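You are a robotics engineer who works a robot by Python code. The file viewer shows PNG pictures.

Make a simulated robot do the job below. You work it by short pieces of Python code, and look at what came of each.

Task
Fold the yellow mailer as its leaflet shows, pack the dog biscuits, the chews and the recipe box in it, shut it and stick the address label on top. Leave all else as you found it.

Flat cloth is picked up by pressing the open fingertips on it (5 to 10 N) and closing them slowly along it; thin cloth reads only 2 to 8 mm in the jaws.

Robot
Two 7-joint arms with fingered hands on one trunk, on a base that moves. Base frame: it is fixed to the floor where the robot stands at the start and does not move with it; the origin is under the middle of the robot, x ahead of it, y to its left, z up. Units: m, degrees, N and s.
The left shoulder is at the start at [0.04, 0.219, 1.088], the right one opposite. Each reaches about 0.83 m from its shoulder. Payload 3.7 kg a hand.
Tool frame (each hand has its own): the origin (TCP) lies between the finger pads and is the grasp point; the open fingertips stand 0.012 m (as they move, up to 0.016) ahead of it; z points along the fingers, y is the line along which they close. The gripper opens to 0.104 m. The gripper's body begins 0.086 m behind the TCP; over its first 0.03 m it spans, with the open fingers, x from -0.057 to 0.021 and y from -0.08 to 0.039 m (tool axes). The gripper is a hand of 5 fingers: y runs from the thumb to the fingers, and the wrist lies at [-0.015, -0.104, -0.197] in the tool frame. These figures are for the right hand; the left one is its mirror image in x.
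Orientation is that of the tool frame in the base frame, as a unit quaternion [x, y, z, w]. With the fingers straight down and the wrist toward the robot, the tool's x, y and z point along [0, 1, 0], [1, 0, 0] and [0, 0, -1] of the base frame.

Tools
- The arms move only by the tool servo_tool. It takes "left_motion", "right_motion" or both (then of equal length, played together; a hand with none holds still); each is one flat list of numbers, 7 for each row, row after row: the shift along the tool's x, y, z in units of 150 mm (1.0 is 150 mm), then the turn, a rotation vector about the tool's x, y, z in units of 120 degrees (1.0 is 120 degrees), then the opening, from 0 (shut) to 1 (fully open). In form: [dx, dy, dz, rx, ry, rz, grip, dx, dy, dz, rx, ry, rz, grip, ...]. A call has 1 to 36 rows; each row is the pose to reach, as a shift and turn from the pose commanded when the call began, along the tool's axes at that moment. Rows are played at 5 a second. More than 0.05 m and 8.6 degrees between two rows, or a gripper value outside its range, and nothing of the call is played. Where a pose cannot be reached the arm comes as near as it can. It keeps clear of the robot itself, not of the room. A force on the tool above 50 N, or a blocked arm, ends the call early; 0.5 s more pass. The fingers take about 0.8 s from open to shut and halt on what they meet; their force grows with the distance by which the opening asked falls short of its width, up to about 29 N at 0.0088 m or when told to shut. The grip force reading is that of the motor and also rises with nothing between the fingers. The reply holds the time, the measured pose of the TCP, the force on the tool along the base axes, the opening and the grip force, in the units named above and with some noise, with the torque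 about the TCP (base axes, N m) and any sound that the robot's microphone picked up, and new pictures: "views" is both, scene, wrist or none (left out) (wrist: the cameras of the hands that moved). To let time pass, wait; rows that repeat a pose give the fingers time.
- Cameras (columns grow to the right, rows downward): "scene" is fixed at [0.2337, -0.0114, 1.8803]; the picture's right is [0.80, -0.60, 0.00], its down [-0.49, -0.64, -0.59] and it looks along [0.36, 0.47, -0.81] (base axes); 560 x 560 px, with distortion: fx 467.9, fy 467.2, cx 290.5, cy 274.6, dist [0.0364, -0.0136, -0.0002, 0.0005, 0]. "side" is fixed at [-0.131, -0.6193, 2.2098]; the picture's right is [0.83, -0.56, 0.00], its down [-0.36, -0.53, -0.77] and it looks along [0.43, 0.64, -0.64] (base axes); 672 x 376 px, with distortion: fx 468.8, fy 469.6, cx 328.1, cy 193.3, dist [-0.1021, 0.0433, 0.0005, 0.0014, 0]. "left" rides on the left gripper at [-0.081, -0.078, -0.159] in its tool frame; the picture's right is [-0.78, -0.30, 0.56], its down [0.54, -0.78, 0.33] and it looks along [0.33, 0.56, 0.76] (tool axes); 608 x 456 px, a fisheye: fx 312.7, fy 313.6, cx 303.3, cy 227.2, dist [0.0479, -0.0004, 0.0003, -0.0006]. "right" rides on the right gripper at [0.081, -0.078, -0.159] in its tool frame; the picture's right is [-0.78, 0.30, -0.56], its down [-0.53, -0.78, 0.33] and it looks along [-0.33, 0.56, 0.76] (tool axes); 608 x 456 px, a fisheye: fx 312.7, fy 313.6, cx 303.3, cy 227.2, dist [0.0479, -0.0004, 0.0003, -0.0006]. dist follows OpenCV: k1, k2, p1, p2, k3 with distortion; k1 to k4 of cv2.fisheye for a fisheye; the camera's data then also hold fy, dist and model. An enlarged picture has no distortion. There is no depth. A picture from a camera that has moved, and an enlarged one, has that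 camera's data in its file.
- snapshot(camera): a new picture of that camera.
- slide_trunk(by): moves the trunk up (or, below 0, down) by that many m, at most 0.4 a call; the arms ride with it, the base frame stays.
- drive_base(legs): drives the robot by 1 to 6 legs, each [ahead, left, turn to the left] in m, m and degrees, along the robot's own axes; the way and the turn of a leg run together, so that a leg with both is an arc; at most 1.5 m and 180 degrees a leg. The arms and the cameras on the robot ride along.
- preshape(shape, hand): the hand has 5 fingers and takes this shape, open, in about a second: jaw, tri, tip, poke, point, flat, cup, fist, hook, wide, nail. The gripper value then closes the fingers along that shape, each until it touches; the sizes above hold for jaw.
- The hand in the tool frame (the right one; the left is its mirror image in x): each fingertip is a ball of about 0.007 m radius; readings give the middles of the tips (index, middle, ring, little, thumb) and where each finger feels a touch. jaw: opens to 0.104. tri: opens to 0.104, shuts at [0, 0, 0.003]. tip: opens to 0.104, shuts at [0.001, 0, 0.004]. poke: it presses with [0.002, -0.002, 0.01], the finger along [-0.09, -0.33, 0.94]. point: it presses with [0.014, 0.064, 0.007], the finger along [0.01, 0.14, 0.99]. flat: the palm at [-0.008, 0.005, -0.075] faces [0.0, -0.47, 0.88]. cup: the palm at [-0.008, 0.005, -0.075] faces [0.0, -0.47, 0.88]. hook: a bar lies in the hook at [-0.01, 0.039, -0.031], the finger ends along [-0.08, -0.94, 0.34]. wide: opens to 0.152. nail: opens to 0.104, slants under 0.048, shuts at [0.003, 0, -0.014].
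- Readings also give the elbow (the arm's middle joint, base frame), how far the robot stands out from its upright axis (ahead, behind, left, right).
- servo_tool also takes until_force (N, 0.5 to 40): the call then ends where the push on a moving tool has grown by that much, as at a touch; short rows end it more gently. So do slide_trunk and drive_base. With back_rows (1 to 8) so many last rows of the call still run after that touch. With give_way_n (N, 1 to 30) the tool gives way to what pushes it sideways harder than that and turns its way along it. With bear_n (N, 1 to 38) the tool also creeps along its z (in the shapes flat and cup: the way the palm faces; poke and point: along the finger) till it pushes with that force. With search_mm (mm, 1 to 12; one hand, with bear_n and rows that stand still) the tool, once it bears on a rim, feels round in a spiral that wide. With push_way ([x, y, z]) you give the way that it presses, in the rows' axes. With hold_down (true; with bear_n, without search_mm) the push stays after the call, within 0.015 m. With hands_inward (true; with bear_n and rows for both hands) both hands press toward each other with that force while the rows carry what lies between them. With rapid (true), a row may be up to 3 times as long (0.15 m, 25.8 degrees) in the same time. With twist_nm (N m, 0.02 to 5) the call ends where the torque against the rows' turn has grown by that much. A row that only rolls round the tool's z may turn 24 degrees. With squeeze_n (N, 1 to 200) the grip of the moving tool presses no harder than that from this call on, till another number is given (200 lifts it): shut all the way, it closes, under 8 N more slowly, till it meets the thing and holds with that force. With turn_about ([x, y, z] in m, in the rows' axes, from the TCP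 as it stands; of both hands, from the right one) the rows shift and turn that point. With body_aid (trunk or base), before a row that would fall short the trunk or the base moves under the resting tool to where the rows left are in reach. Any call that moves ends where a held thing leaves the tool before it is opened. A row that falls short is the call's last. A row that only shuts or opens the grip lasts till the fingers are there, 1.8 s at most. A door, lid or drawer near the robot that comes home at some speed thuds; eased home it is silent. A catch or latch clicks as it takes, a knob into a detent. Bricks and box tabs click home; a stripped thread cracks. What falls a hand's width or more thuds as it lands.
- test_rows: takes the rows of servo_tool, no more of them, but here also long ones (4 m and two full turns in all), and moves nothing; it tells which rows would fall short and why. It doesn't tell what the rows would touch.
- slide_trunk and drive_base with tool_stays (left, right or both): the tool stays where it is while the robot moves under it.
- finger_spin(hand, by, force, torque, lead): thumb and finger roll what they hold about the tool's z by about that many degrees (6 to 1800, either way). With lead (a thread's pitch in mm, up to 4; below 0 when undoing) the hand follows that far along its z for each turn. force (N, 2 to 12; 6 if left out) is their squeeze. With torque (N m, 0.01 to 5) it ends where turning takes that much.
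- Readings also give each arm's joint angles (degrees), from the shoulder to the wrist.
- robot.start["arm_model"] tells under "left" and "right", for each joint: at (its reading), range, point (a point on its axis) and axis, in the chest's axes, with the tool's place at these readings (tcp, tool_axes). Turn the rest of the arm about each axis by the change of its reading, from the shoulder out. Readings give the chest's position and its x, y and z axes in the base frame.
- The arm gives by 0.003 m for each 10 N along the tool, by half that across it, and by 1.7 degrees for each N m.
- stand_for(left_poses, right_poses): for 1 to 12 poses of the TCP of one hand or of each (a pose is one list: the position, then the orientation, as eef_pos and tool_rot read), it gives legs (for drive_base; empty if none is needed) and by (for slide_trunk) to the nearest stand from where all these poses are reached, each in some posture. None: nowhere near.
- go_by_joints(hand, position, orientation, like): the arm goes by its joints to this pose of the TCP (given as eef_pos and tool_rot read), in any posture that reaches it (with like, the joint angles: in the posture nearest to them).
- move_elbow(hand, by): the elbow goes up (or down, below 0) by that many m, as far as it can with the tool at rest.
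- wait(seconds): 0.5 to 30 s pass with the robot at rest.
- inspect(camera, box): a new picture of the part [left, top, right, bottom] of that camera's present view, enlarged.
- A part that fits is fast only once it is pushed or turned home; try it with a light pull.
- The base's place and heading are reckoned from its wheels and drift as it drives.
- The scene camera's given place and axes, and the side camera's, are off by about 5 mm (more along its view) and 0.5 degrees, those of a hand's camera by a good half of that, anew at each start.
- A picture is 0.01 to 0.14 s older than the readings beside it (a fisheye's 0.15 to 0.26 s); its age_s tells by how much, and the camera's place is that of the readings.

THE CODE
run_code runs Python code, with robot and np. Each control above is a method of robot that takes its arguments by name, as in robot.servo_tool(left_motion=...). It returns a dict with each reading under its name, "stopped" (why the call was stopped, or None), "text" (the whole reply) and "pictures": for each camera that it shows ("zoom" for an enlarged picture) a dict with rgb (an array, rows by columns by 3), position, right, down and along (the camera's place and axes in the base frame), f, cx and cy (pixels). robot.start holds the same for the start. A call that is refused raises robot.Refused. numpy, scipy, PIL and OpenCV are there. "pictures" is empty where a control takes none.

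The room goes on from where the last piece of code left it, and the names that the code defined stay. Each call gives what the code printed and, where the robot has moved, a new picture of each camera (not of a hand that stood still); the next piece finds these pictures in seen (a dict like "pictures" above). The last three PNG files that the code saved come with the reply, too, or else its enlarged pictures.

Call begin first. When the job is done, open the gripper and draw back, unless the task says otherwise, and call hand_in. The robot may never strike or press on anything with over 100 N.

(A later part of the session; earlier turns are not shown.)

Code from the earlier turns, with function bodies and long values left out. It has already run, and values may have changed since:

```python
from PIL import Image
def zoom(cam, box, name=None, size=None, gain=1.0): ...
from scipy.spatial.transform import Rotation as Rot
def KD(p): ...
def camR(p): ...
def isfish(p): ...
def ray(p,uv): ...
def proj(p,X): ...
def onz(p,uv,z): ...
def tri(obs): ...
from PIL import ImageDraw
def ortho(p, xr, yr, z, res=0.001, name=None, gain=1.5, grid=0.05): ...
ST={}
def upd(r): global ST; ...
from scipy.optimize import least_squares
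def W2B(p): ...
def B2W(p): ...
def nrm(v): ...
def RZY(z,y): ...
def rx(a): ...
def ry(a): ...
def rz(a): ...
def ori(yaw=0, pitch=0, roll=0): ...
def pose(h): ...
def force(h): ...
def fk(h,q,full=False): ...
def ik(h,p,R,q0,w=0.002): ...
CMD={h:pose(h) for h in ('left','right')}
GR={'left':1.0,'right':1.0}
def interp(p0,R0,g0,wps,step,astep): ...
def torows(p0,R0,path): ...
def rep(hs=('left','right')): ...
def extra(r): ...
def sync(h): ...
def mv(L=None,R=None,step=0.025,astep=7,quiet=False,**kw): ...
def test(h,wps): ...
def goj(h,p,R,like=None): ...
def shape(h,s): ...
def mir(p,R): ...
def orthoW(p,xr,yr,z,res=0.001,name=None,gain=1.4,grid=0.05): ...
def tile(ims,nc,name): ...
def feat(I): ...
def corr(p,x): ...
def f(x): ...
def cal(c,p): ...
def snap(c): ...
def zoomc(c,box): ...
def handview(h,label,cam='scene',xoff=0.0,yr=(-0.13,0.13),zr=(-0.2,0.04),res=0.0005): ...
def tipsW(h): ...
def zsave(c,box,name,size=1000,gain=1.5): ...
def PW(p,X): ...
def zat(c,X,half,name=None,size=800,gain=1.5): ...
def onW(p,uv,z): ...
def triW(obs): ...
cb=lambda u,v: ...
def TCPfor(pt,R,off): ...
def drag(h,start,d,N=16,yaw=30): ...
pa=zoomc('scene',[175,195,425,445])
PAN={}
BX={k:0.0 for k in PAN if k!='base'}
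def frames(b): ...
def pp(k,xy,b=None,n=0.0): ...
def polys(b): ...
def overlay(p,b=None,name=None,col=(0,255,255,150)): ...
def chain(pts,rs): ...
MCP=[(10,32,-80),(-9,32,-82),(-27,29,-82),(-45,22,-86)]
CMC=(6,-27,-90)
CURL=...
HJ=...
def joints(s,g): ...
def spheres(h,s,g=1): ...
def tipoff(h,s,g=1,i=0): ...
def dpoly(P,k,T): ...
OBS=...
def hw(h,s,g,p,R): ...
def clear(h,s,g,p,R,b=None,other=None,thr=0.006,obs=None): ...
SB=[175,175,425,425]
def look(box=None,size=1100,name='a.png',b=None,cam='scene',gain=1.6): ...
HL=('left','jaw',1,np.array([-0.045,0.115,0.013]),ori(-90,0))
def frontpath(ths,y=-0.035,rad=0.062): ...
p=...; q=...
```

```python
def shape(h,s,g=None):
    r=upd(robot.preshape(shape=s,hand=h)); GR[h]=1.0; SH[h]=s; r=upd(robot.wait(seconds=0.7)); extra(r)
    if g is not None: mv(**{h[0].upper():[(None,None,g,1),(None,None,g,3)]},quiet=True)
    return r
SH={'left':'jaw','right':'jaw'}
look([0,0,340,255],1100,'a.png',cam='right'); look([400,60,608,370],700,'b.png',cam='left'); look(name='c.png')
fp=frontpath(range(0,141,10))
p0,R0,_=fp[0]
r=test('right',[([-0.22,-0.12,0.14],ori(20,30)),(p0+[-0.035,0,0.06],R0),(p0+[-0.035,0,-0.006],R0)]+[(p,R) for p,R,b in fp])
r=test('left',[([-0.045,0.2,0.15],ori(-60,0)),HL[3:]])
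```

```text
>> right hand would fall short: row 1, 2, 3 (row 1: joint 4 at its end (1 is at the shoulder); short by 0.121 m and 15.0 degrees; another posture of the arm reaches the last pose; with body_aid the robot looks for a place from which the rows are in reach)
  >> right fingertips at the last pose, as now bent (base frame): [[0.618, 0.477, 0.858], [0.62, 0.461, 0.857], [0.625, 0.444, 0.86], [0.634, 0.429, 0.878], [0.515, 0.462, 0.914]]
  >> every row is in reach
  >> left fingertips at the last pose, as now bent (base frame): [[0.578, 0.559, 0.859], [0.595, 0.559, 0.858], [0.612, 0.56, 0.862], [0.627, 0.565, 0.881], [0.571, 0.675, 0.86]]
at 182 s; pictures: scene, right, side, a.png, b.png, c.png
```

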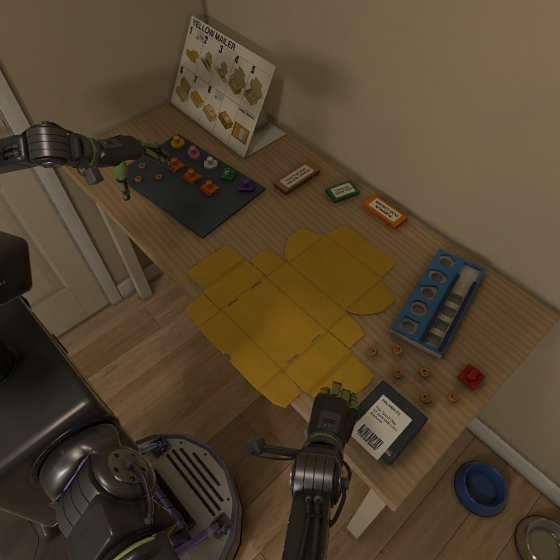

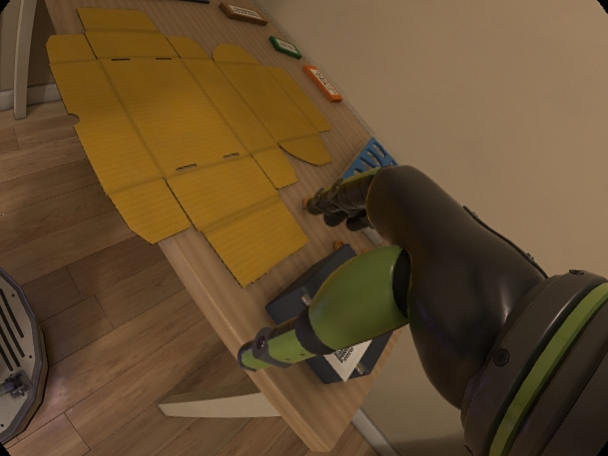

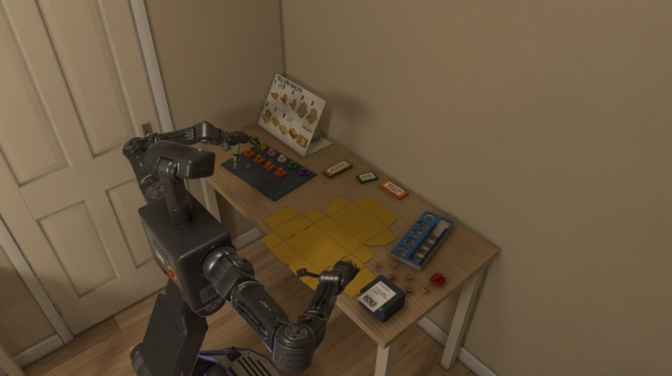

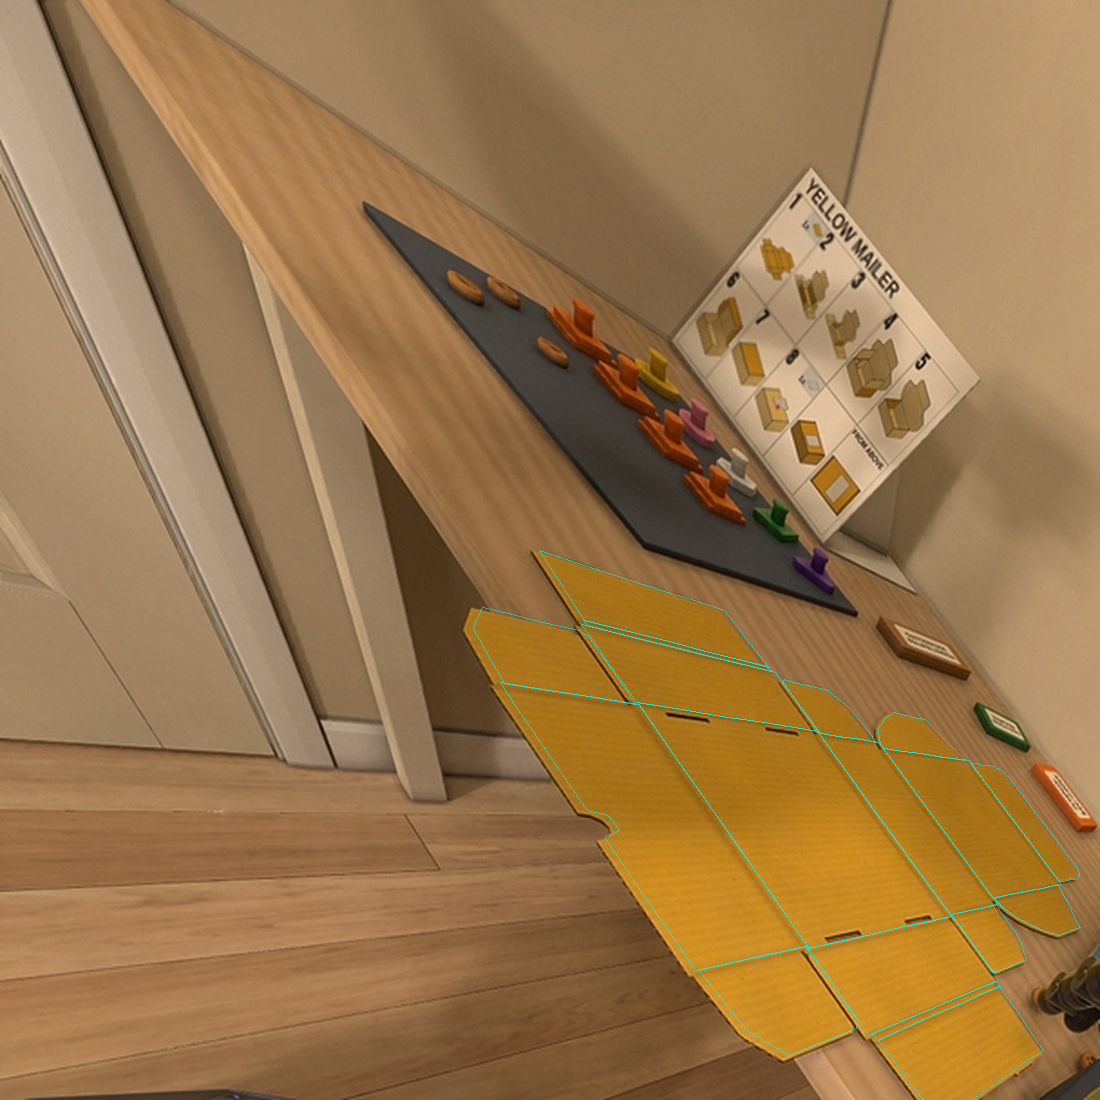

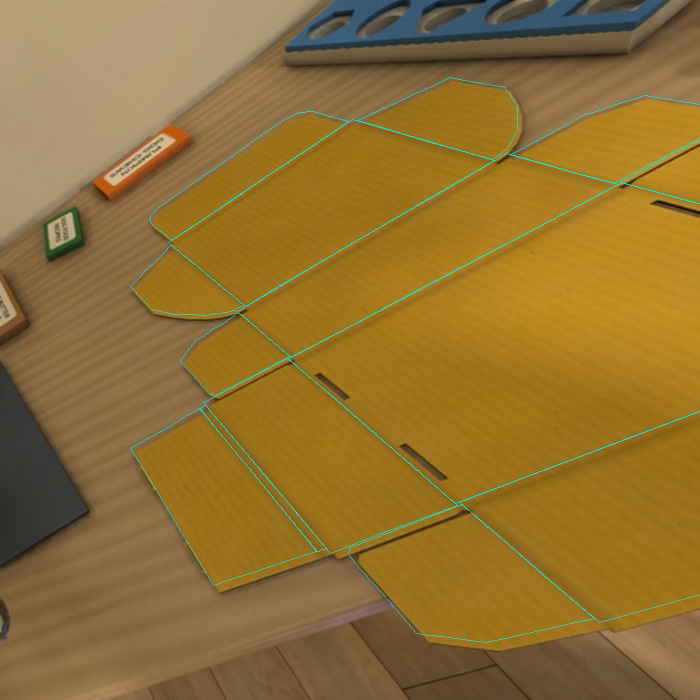

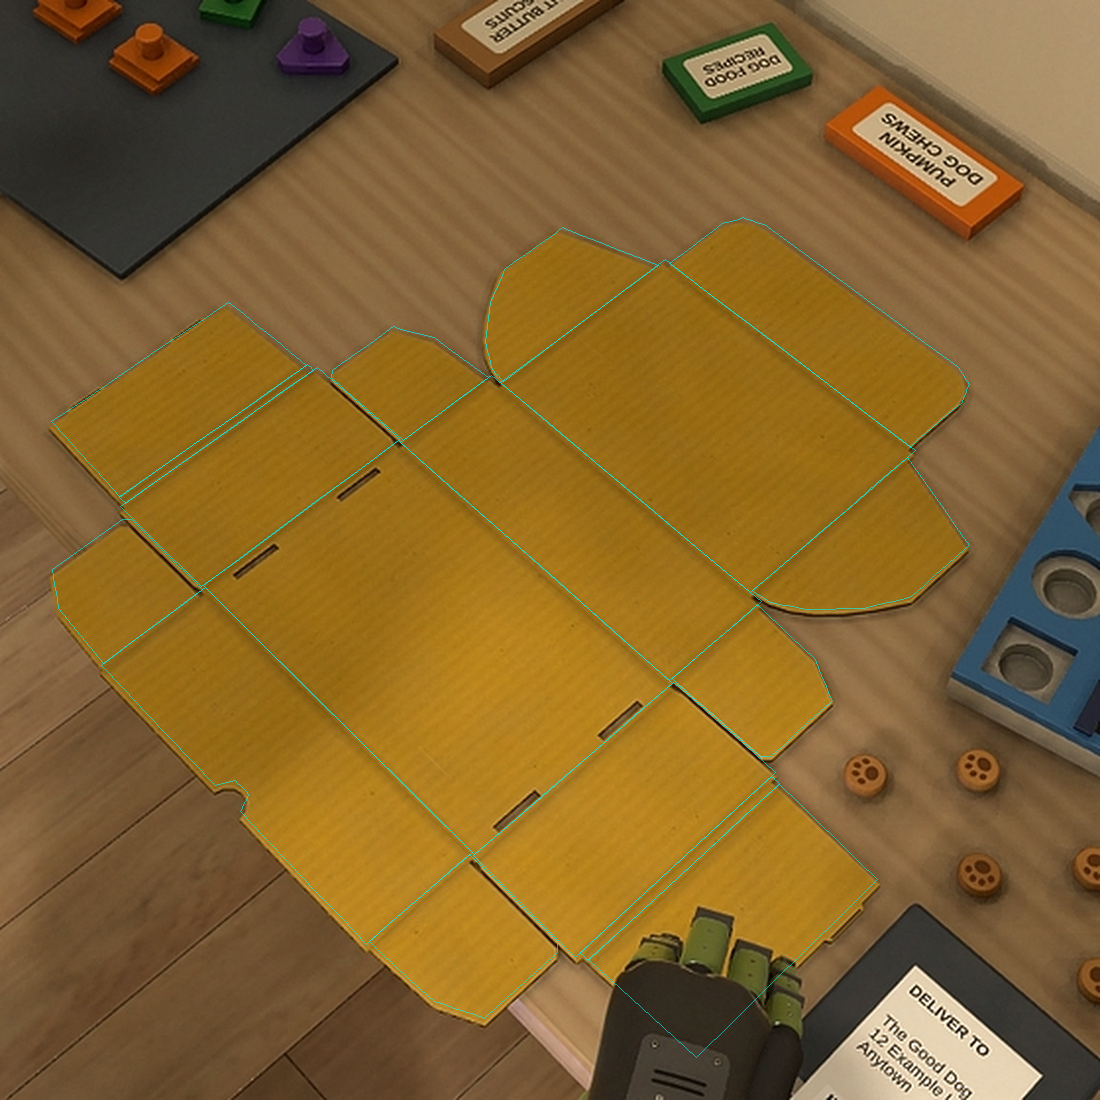

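```python
BX.update(x=-0.064,y=0.001,yaw=0.3)
fp=frontpath(range(0,141,10)); p0,R0,_=fp[0]
app=[([-0.16,-0.15,0.1],ori(30,20),0.4),(p0+[-0.025,0,0.045],R0,0.4),(p0+[-0.025,0,-0.006],R0,0.4),(p0+[0,0,-0.005],R0,0.4)]
r=test('right',app+[(p,R) for p,R,b in fp])
mv(L=[([-0.045,0.2,0.15],ori(-60,0)),([-0.045,0.115,0.03],ori(-90,0))],step=0.03)
def hold(h,N=12,zmin=-0.02,**kw):
    K=h[0].upper(); p=CMD[h][0].copy(); p[2]=zmin
    mv(**{K:[(p,None)]},step=0.003,until_force=3,quiet=True)
    return mv(**{K:[(None,None,None,5)]},bear_n=N,hold_down=True,**kw)
r=hold('left',12,0.005)
```

```text
>> every row is in reach
  >> right fingertips at the last pose, as now bent (base frame): [[0.616, 0.477, 0.858], [0.618, 0.46, 0.857], [0.622, 0.444, 0.86], [0.632, 0.429, 0.879], [0.513, 0.462, 0.914]]
  L p [-0.0437  0.1166  0.0306] F [-0.1  0.1  0. ] w 0.1039 gf 0.0 q [ 70  31 -80  68 108 -63 -65]
  >> left_touch: [-, [0.0095, 0.0624, 0.0125], -, -, -]
  >> stopped in row 8 (left hand): the force on the tool changed by as much as was asked; the commanded pose now lies on the row's line, as far along as the tool got
  STOPPED: stopped in row 8 (left hand): the force on the tool changed by as much as was asked; the commanded pose now lies on the row's line, as far along as the tool got
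  >> left_touch: [-, [0.009, 0.0621, 0.0111], -, -, [0.0, -0.0597, 0.0085]]
  L p [-0.0445  0.114   0.0133] F [-1.   1.9 11. ] w 0.1032 gf 0.1 q [ 67  30 -80  66 108 -62 -68]
at 189 s; pictures: scene, left, side
```

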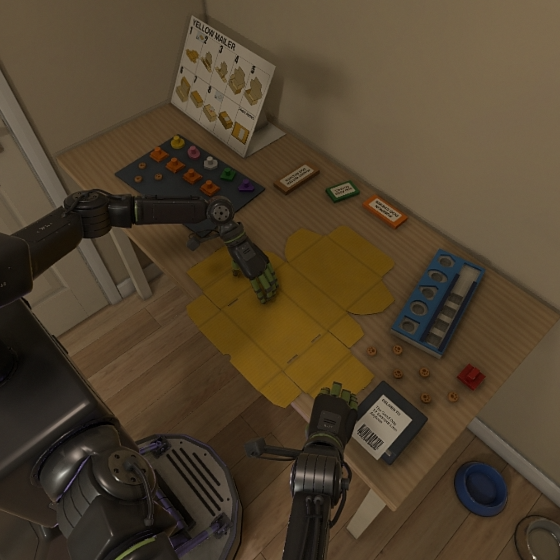

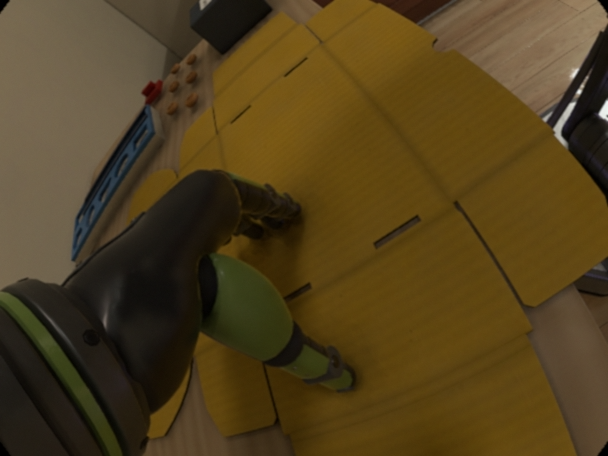

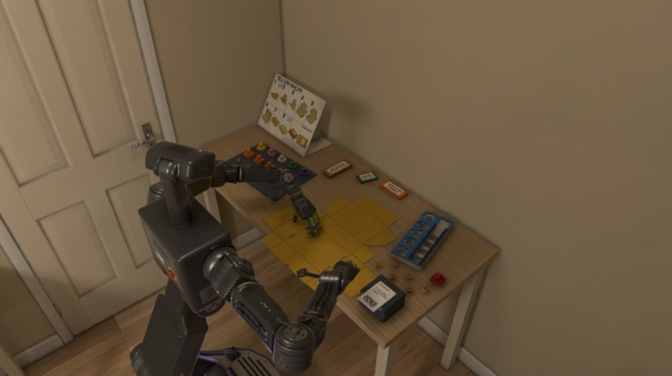

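```python
app=[([-0.16,-0.15,0.1],ori(30,20),0.4),(p0+[-0.03,0,0.045],R0,0.4),(p0+[-0.03,0,-0.008],R0,0.4),(p0+[0,0,-0.007],R0,0.4)]
mv(R=app,step=0.015)
mv(R=[(p,R) for p,R,b in fp[:6]],step=0.008)
rep(['left'])
look(b=dict(BX,F=50),name='a.png'); look([330,0,608,330],800,'b.png',b=dict(BX,F=50),cam='left')
```

```text
>> left_touch: [-, [0.0096, 0.0613, 0.011], -, -, [0.001, -0.0598, 0.0081]]
  R p [-0.1892 -0.0284  0.0095] F [-0.4 -0.8  0.6] w 0.0423 gf 0.0 q [ -8  33 -46 114 -83 -22 100]
  >> left_touch: [-, [0.007, 0.0631, 0.0119], -, -, [-0.0035, -0.0604, 0.0083]]
  >> right_touch: [-, -, -, -, [-0.0012, -0.0276, -0.0135]]
  R p [-0.1663 -0.0311  0.0565] F [-2.1 -2.8 -1.9] w 0.0404 gf 0.1 q [ 10  19 -50 129 -23 -78  46]
  L p [-0.0432  0.1149  0.0159] F [-0.4  1.9 12.2] w 0.0947 gf 0.1 q [ 67  30 -79  66 108 -62 -67]
at 200 s; pictures: scene, right, left, side, a.png, b.png
```

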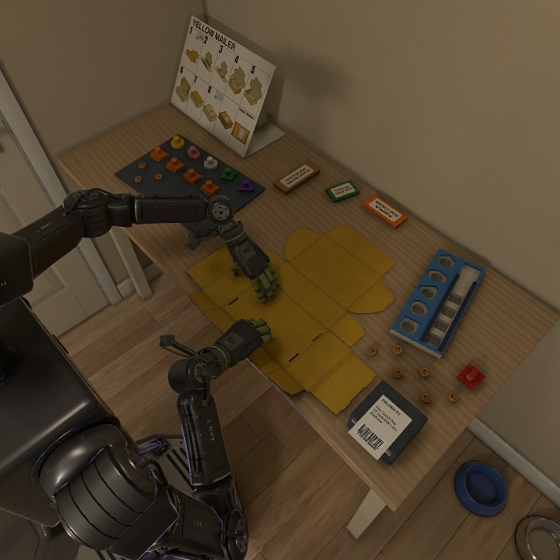

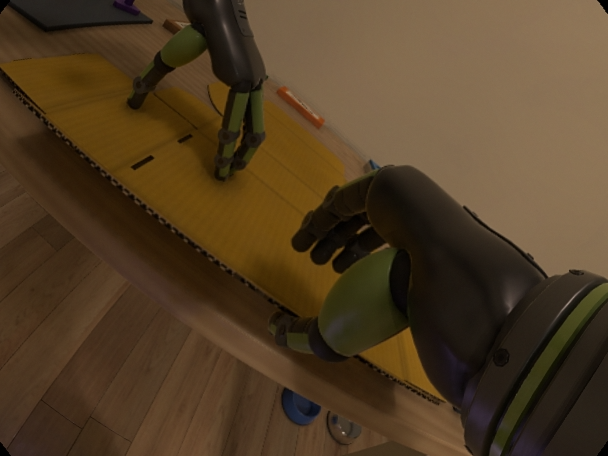

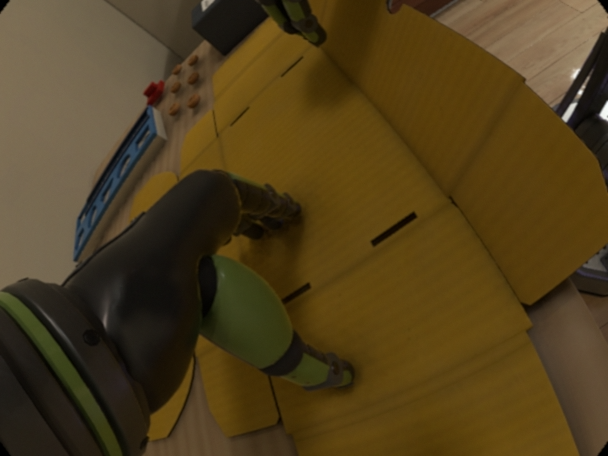

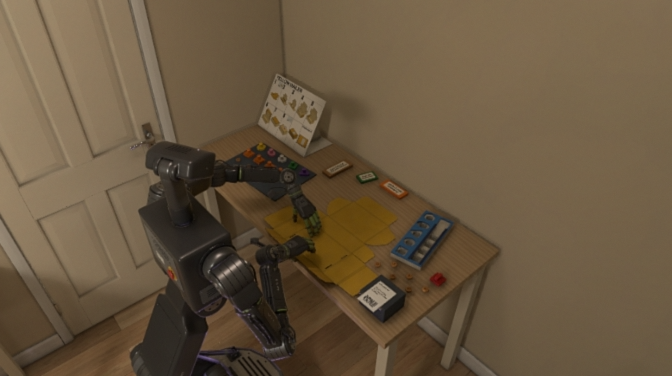

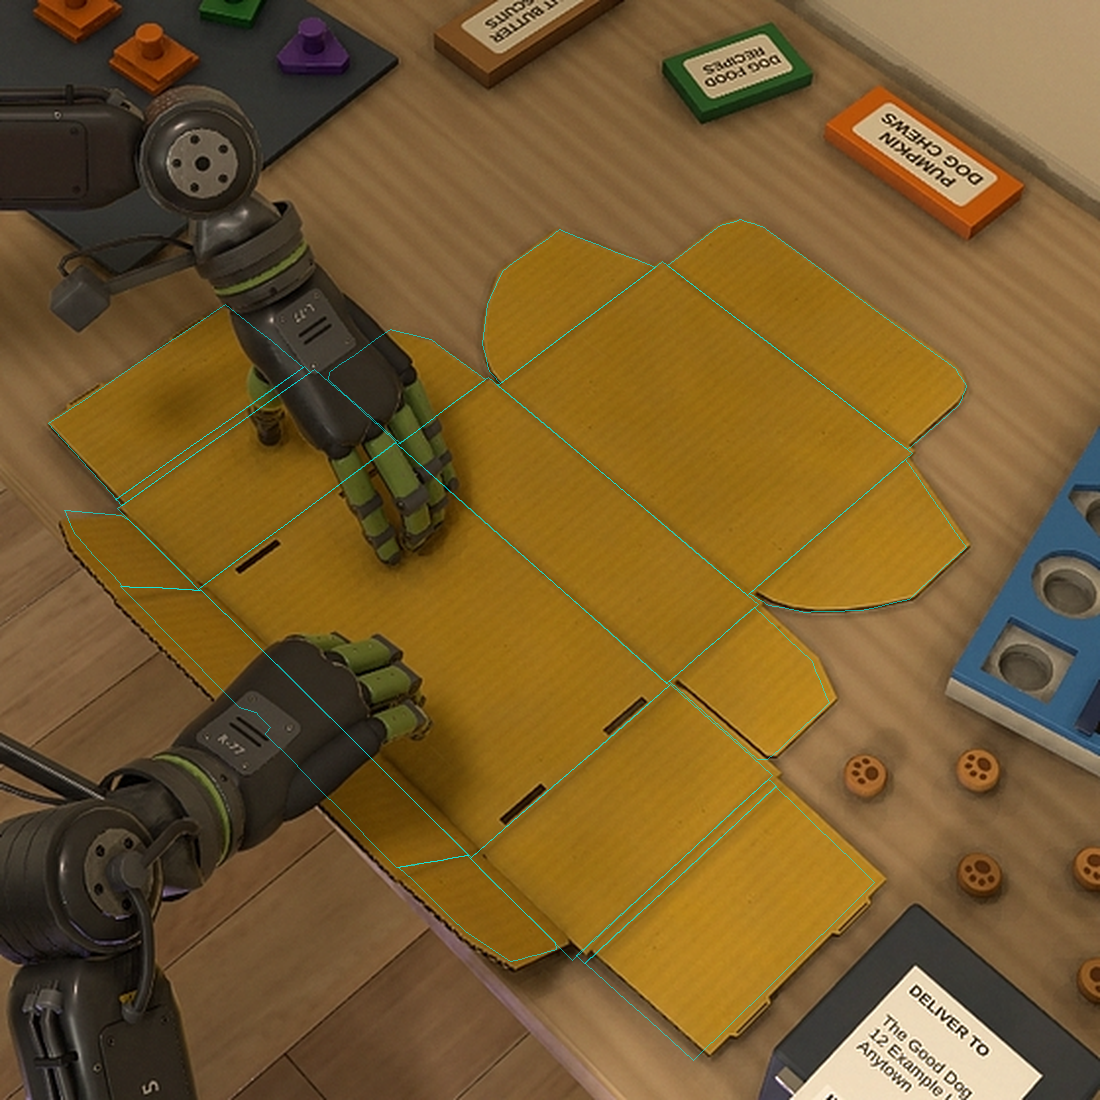

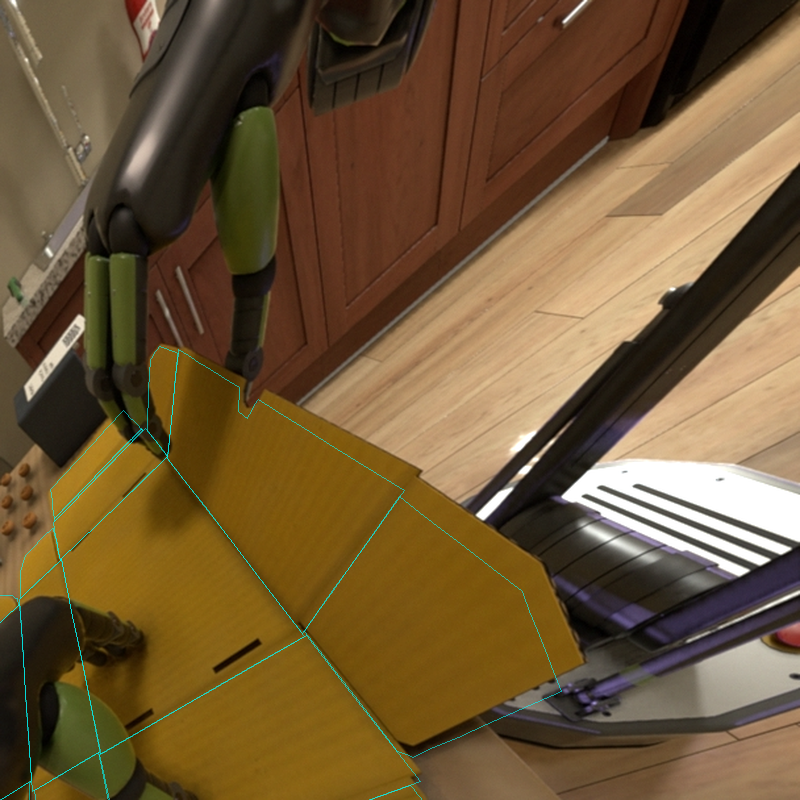

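```python
for th in (70,90,110):
    mv(R=[(p,R) for p,R,b in frontpath([th-10,th])]+[(None,None,None,2)],step=0.006)
    rep(['left'])
look(b=dict(BX,F=110),name='a.png'); look([330,0,608,330],800,'b.png',b=dict(BX,F=110),cam='left')
```

```text
>> left_touch: [-, [0.0074, 0.0622, 0.0118], -, -, [-0.0032, -0.0597, 0.0095]]
  >> right_touch: [-, -, -, -, [0.0, -0.0258, -0.0045]]
  R p [-0.1466 -0.0336  0.0648] F [-2.6 -1.2 -2.2] w 0.0412 gf 0.1 q [ 18   9 -44 124 -16 -95  42]
  L p [-0.0428  0.1131  0.0147] F [ 1.2 -0.2 13.1] w 0.0961 gf 0.1 q [ 67  30 -80  66 108 -62 -67]
  >> left_touch: [-, [0.0075, 0.0613, 0.0115], -, -, [-0.0022, -0.056, 0.0085]]
  >> right_touch: [-, -, -, -, [0.0004, -0.024, 0.0019]]
  R p [-0.1252 -0.0347  0.0661] F [-2.6 -1.6 -3.1] w 0.0409 gf 0.0 q [  27    7  -40  115   -2 -103   40]
  L p [-0.0419  0.1139  0.0139] F [ 3.   0.1 11. ] w 0.0952 gf 0.0 q [ 67  30 -79  66 108 -61 -67]
  >> left_touch: [-, [0.0081, 0.0621, 0.0108], -, -, [-0.0034, -0.0598, 0.0089]]
  >> right_touch: [-, -, -, -, [0.0005, -0.0228, 0.0032]]
  R p [-0.1013 -0.0347  0.0606] F [-3.7 -1.2 -1.2] w 0.0408 gf 0.1 q [  37    8  -40  102   13 -106   43]
  L p [-0.0428  0.1137  0.0123] F [ 2.  -0.1 11.3] w 0.0942 gf 0.1 q [ 67  30 -80  66 107 -61 -67]
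at 208 s; pictures: scene, right, side, a.png, b.png
```

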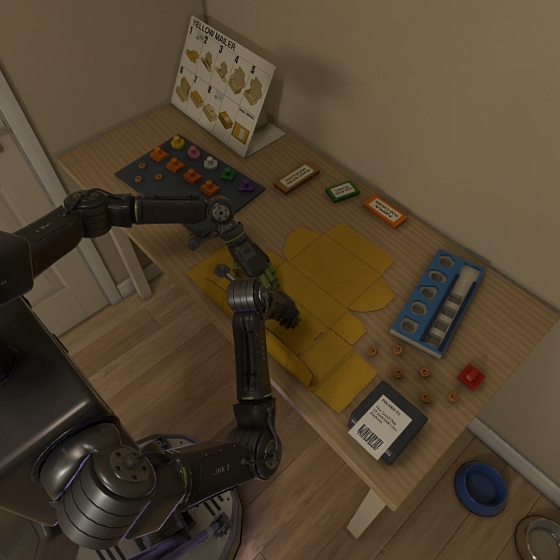

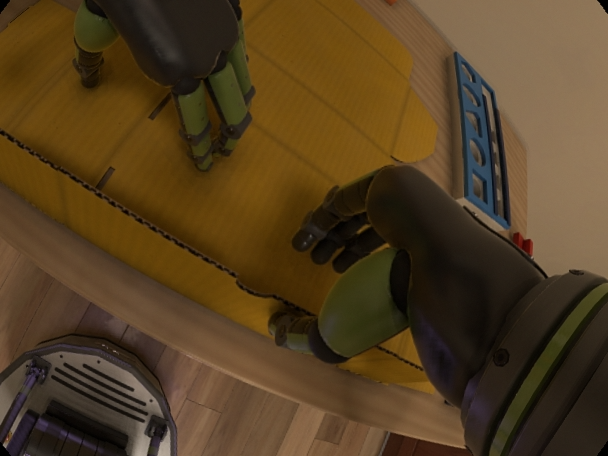

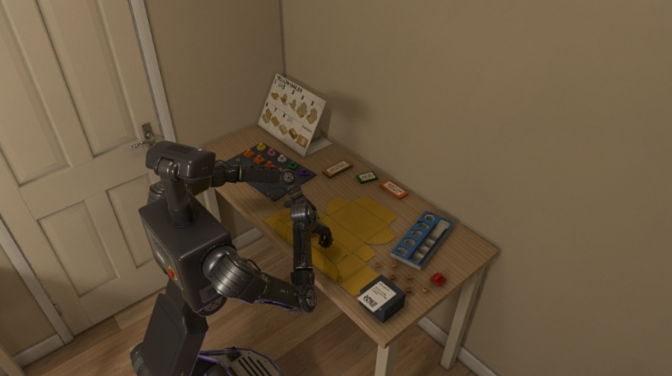

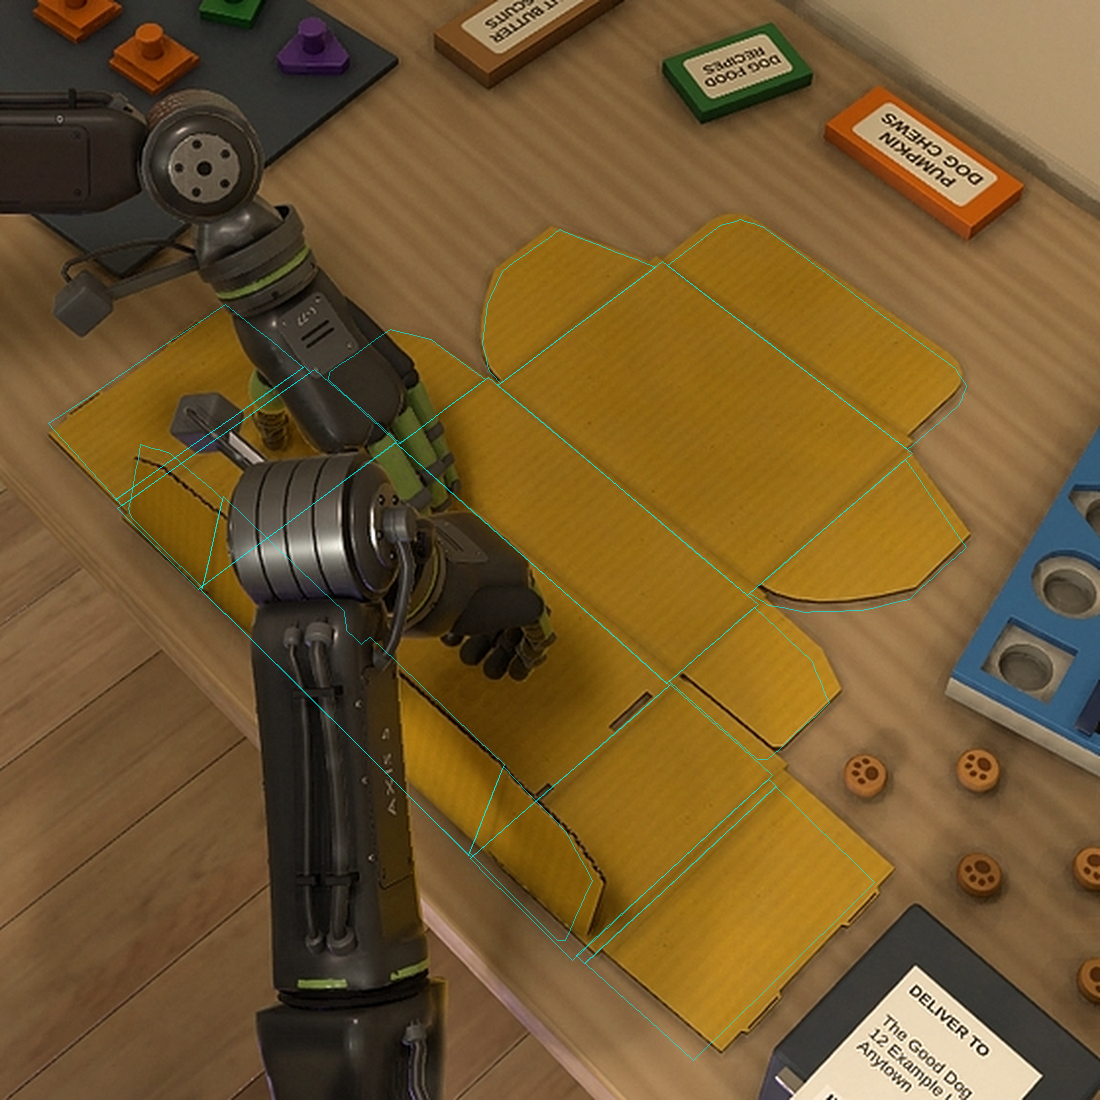

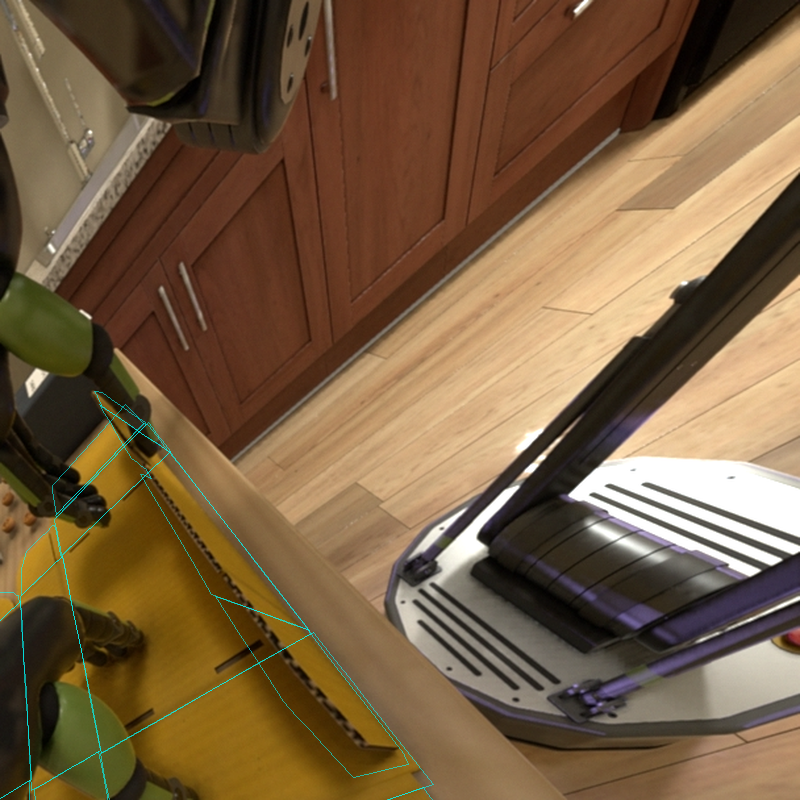

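```python
mv(R=[(p,R) for p,R,b in frontpath([100,90,80,70,60,50,40])]+[(None,None,None,2)],step=0.006)
upd(robot.wait(seconds=2))
def fit(keys,obs,b=None):
    b=dict(b or BX)
    def f(x):
        c=dict(b); c.update({k:(v/1000 if k in 'xy' else v) for k,v in zip(keys,x)}); T=frames(c); out=[]
        for p,k,xy,uv in obs:
            X=W2B(T[k][0]@np.array([*xy,0.])+T[k][1]); d=ray(p,uv)[0]; w=X-p['position']; out+=list((w-d*(w@d))*1000)
        return np.r_[out,(x-x0)*0.005]
    x0=np.array([b[k]*1000 if k in 'xy' else b[k] for k in keys],float)
    s=least_squares(f,x0)
    b.update({k:float(v/1000 if k in 'xy' else v) for k,v in zip(keys,s.x)})
    print({k:round(b[k],4 if k in 'xy' else 1) for k in keys},'res mm',np.linalg.norm(s.fun[:3*len(obs)].reshape(-1,3),axis=1).round(1))
    return b
BX.update(x=-0.058,y=0.0,yaw=2.3)
pa=look(b=dict(BX,F=60),name='a.png'); pb=look([330,0,608,330],800,'b.png',b=dict(BX,F=60),cam='left')
```

```text
>> left_touch: [-, [0.0081, 0.0621, 0.0116], -, -, [-0.0028, -0.0616, 0.0091]]
  R p [-0.1714 -0.0287  0.0497] F [-1.   0.3  0.1] w 0.0408 gf 0.2 q [ 18  29 -64 129 -27 -74  61]
at 216 s; pictures: scene, right, side, a.png, b.png
```

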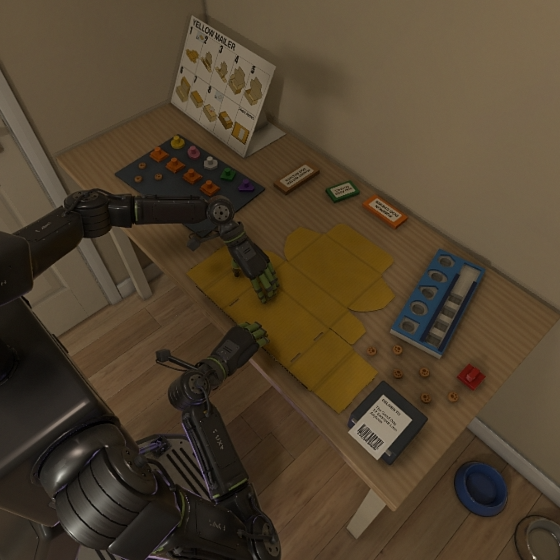

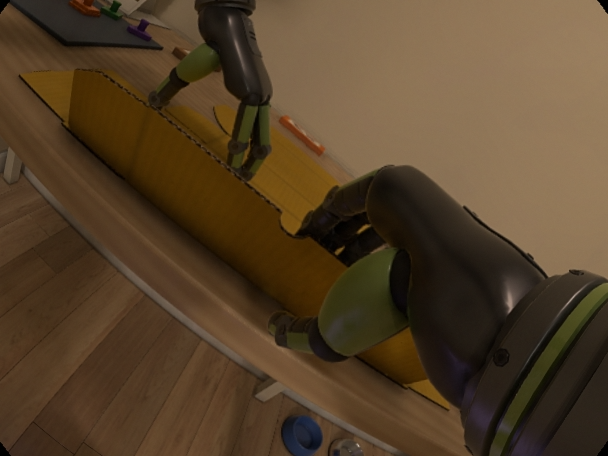

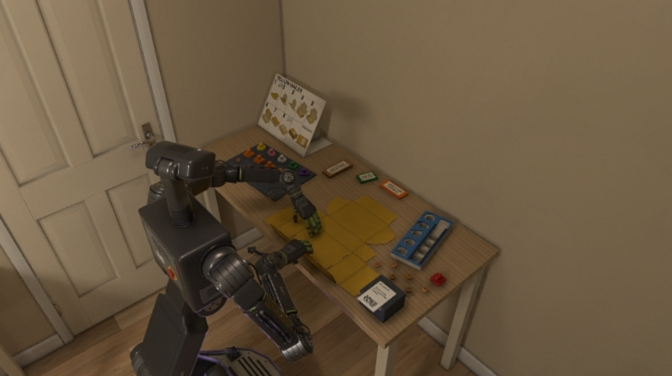

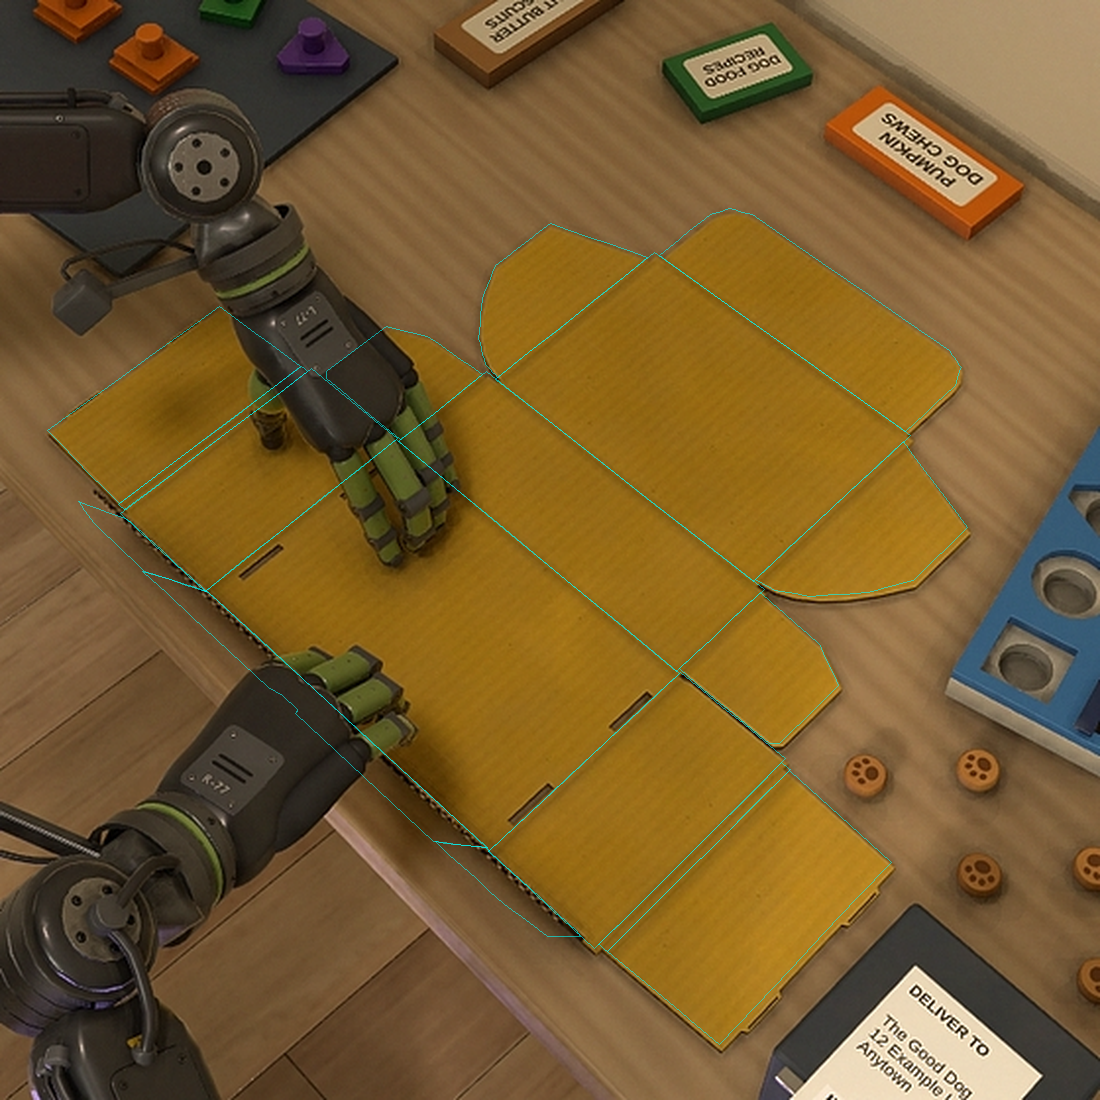

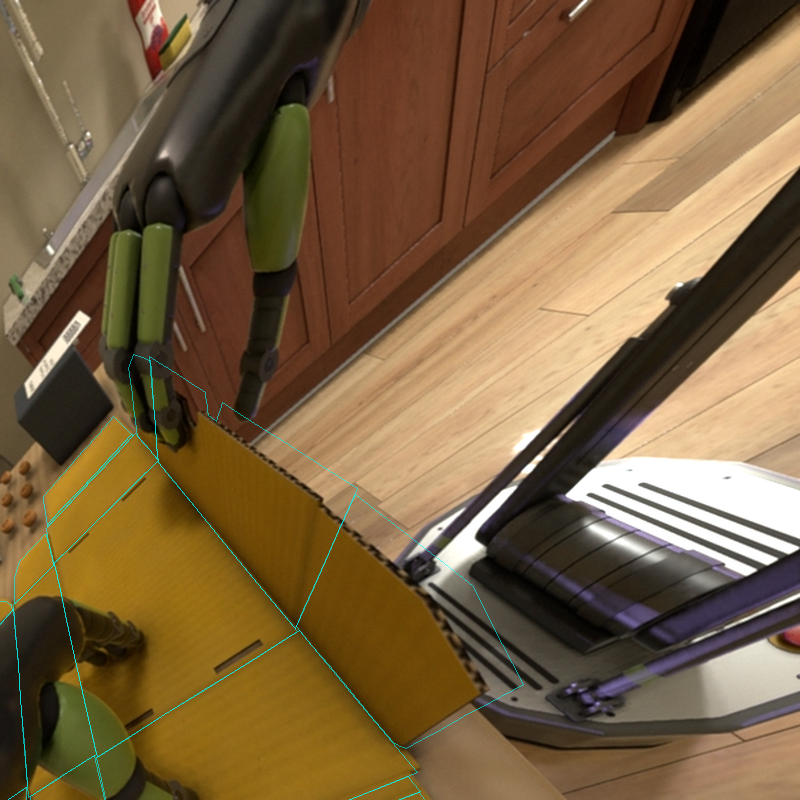

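```python
BX['F']=75
BX=fit(['x','y','yaw','F','EFL'],[(pb,'F',(-.153,.1155),(322,503)),(pb,'EFL',(-.148,.163),(428,590)),(pb,'EFL',(-.135,.1875),(489,692)),(pb,'base',(-.077,.1155),(297,628)),
 (pa,'IL',(-.0705,.2765),(49,431)),(pa,'IR',(-.0705,-.2765),(723,1049)),(pa,'IR',(.0705,-.2765),(893,867)),(pa,'DR',(.274,-.174),(970,535)),(pa,'DL',(.274,.174),(552,226))])
```

```text
{'x': -0.059, 'y': -0.0021, 'yaw': 2.1, 'F': 70.0, 'EFL': -1.1} res mm [1.5 1.8 0.5 1.6 0.8 1.8 0.3 2.  0.9]
at 216 s; pictures: none, as the robot has not moved
```

```python
mv(L=[(None,None,None,4)],bear_n=18,hold_down=True)
BX['EFL']=0
mv(R=[(p,R) for p,R,b in frontpath([50,60,70,80,90,100,110,122],y=-0.03)]+[(None,None,None,3)],step=0.006)
print(tipsW('right')[4]); rep(['left'])
pb1=look([330,0,608,330],800,'a.png',b=dict(BX,F=118),cam='left')
mv(R=[(p,R) for p,R,b in frontpath([110,100,90,80,70],y=-0.03)]+[(None,None,None,2)],step=0.006)
p=CMD['right'][0]; mv(R=[(p+[0,0,0.06],None),([-0.13,-0.2,0.17],ori(20,0))])
pb=look([330,0,608,330],800,'b.png',b=dict(BX,F=88),cam='left'); pa=look(b=dict(BX,F=88),name='c.png')
```

```text
>> left_touch: [-, [0.0078, 0.061, 0.0109], -, -, [-0.0042, -0.0625, 0.008]]
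  L p [-0.0427  0.1136  0.0122] F [ 0.4  0.7 17.8] w 0.0932 gf 0.1 q [ 67  30 -79  65 108 -61 -68]
  >> left_touch: [-, [0.0074, 0.062, 0.0116], -, -, [-0.0029, -0.0608, 0.0081]]
  >> right_touch: [-, -, -, -, [-0.0002, -0.0225, 0.0039]]
  R p [-0.0847 -0.0341  0.0531] F [-3.6 -0.7  0.3] w 0.0406 gf 0.1 q [  47   12  -48   92   28 -102   49]
[-0.1125 -0.0339  0.0588]
  L p [-0.0431  0.1142  0.0123] F [-0.2  1.6 17.5] w 0.0954 gf 0.1 q [ 67  30 -79  66 108 -62 -67]
  >> left_touch: [-, [0.0077, 0.0625, 0.0123], -, -, [-0.0027, -0.0602, 0.0084]]
  R p [-0.1383 -0.0352  0.0647] F [-0.1  0.3  0. ] w 0.0413 gf 0.1 q [ 35  22 -62 122  -2 -98  64]
  >> left_touch: [-, [0.0085, 0.0619, 0.0124], -, -, [-0.0039, -0.0618, 0.0096]]
  R p [-0.1314 -0.1998  0.1718] F [ 0.9  0.3 -0.2] w 0.0413 gf 0.1 q [ 41  49 -29 126  54 -91  30]
at 231 s; pictures: scene, right, side, a.png, b.png, c.png
```

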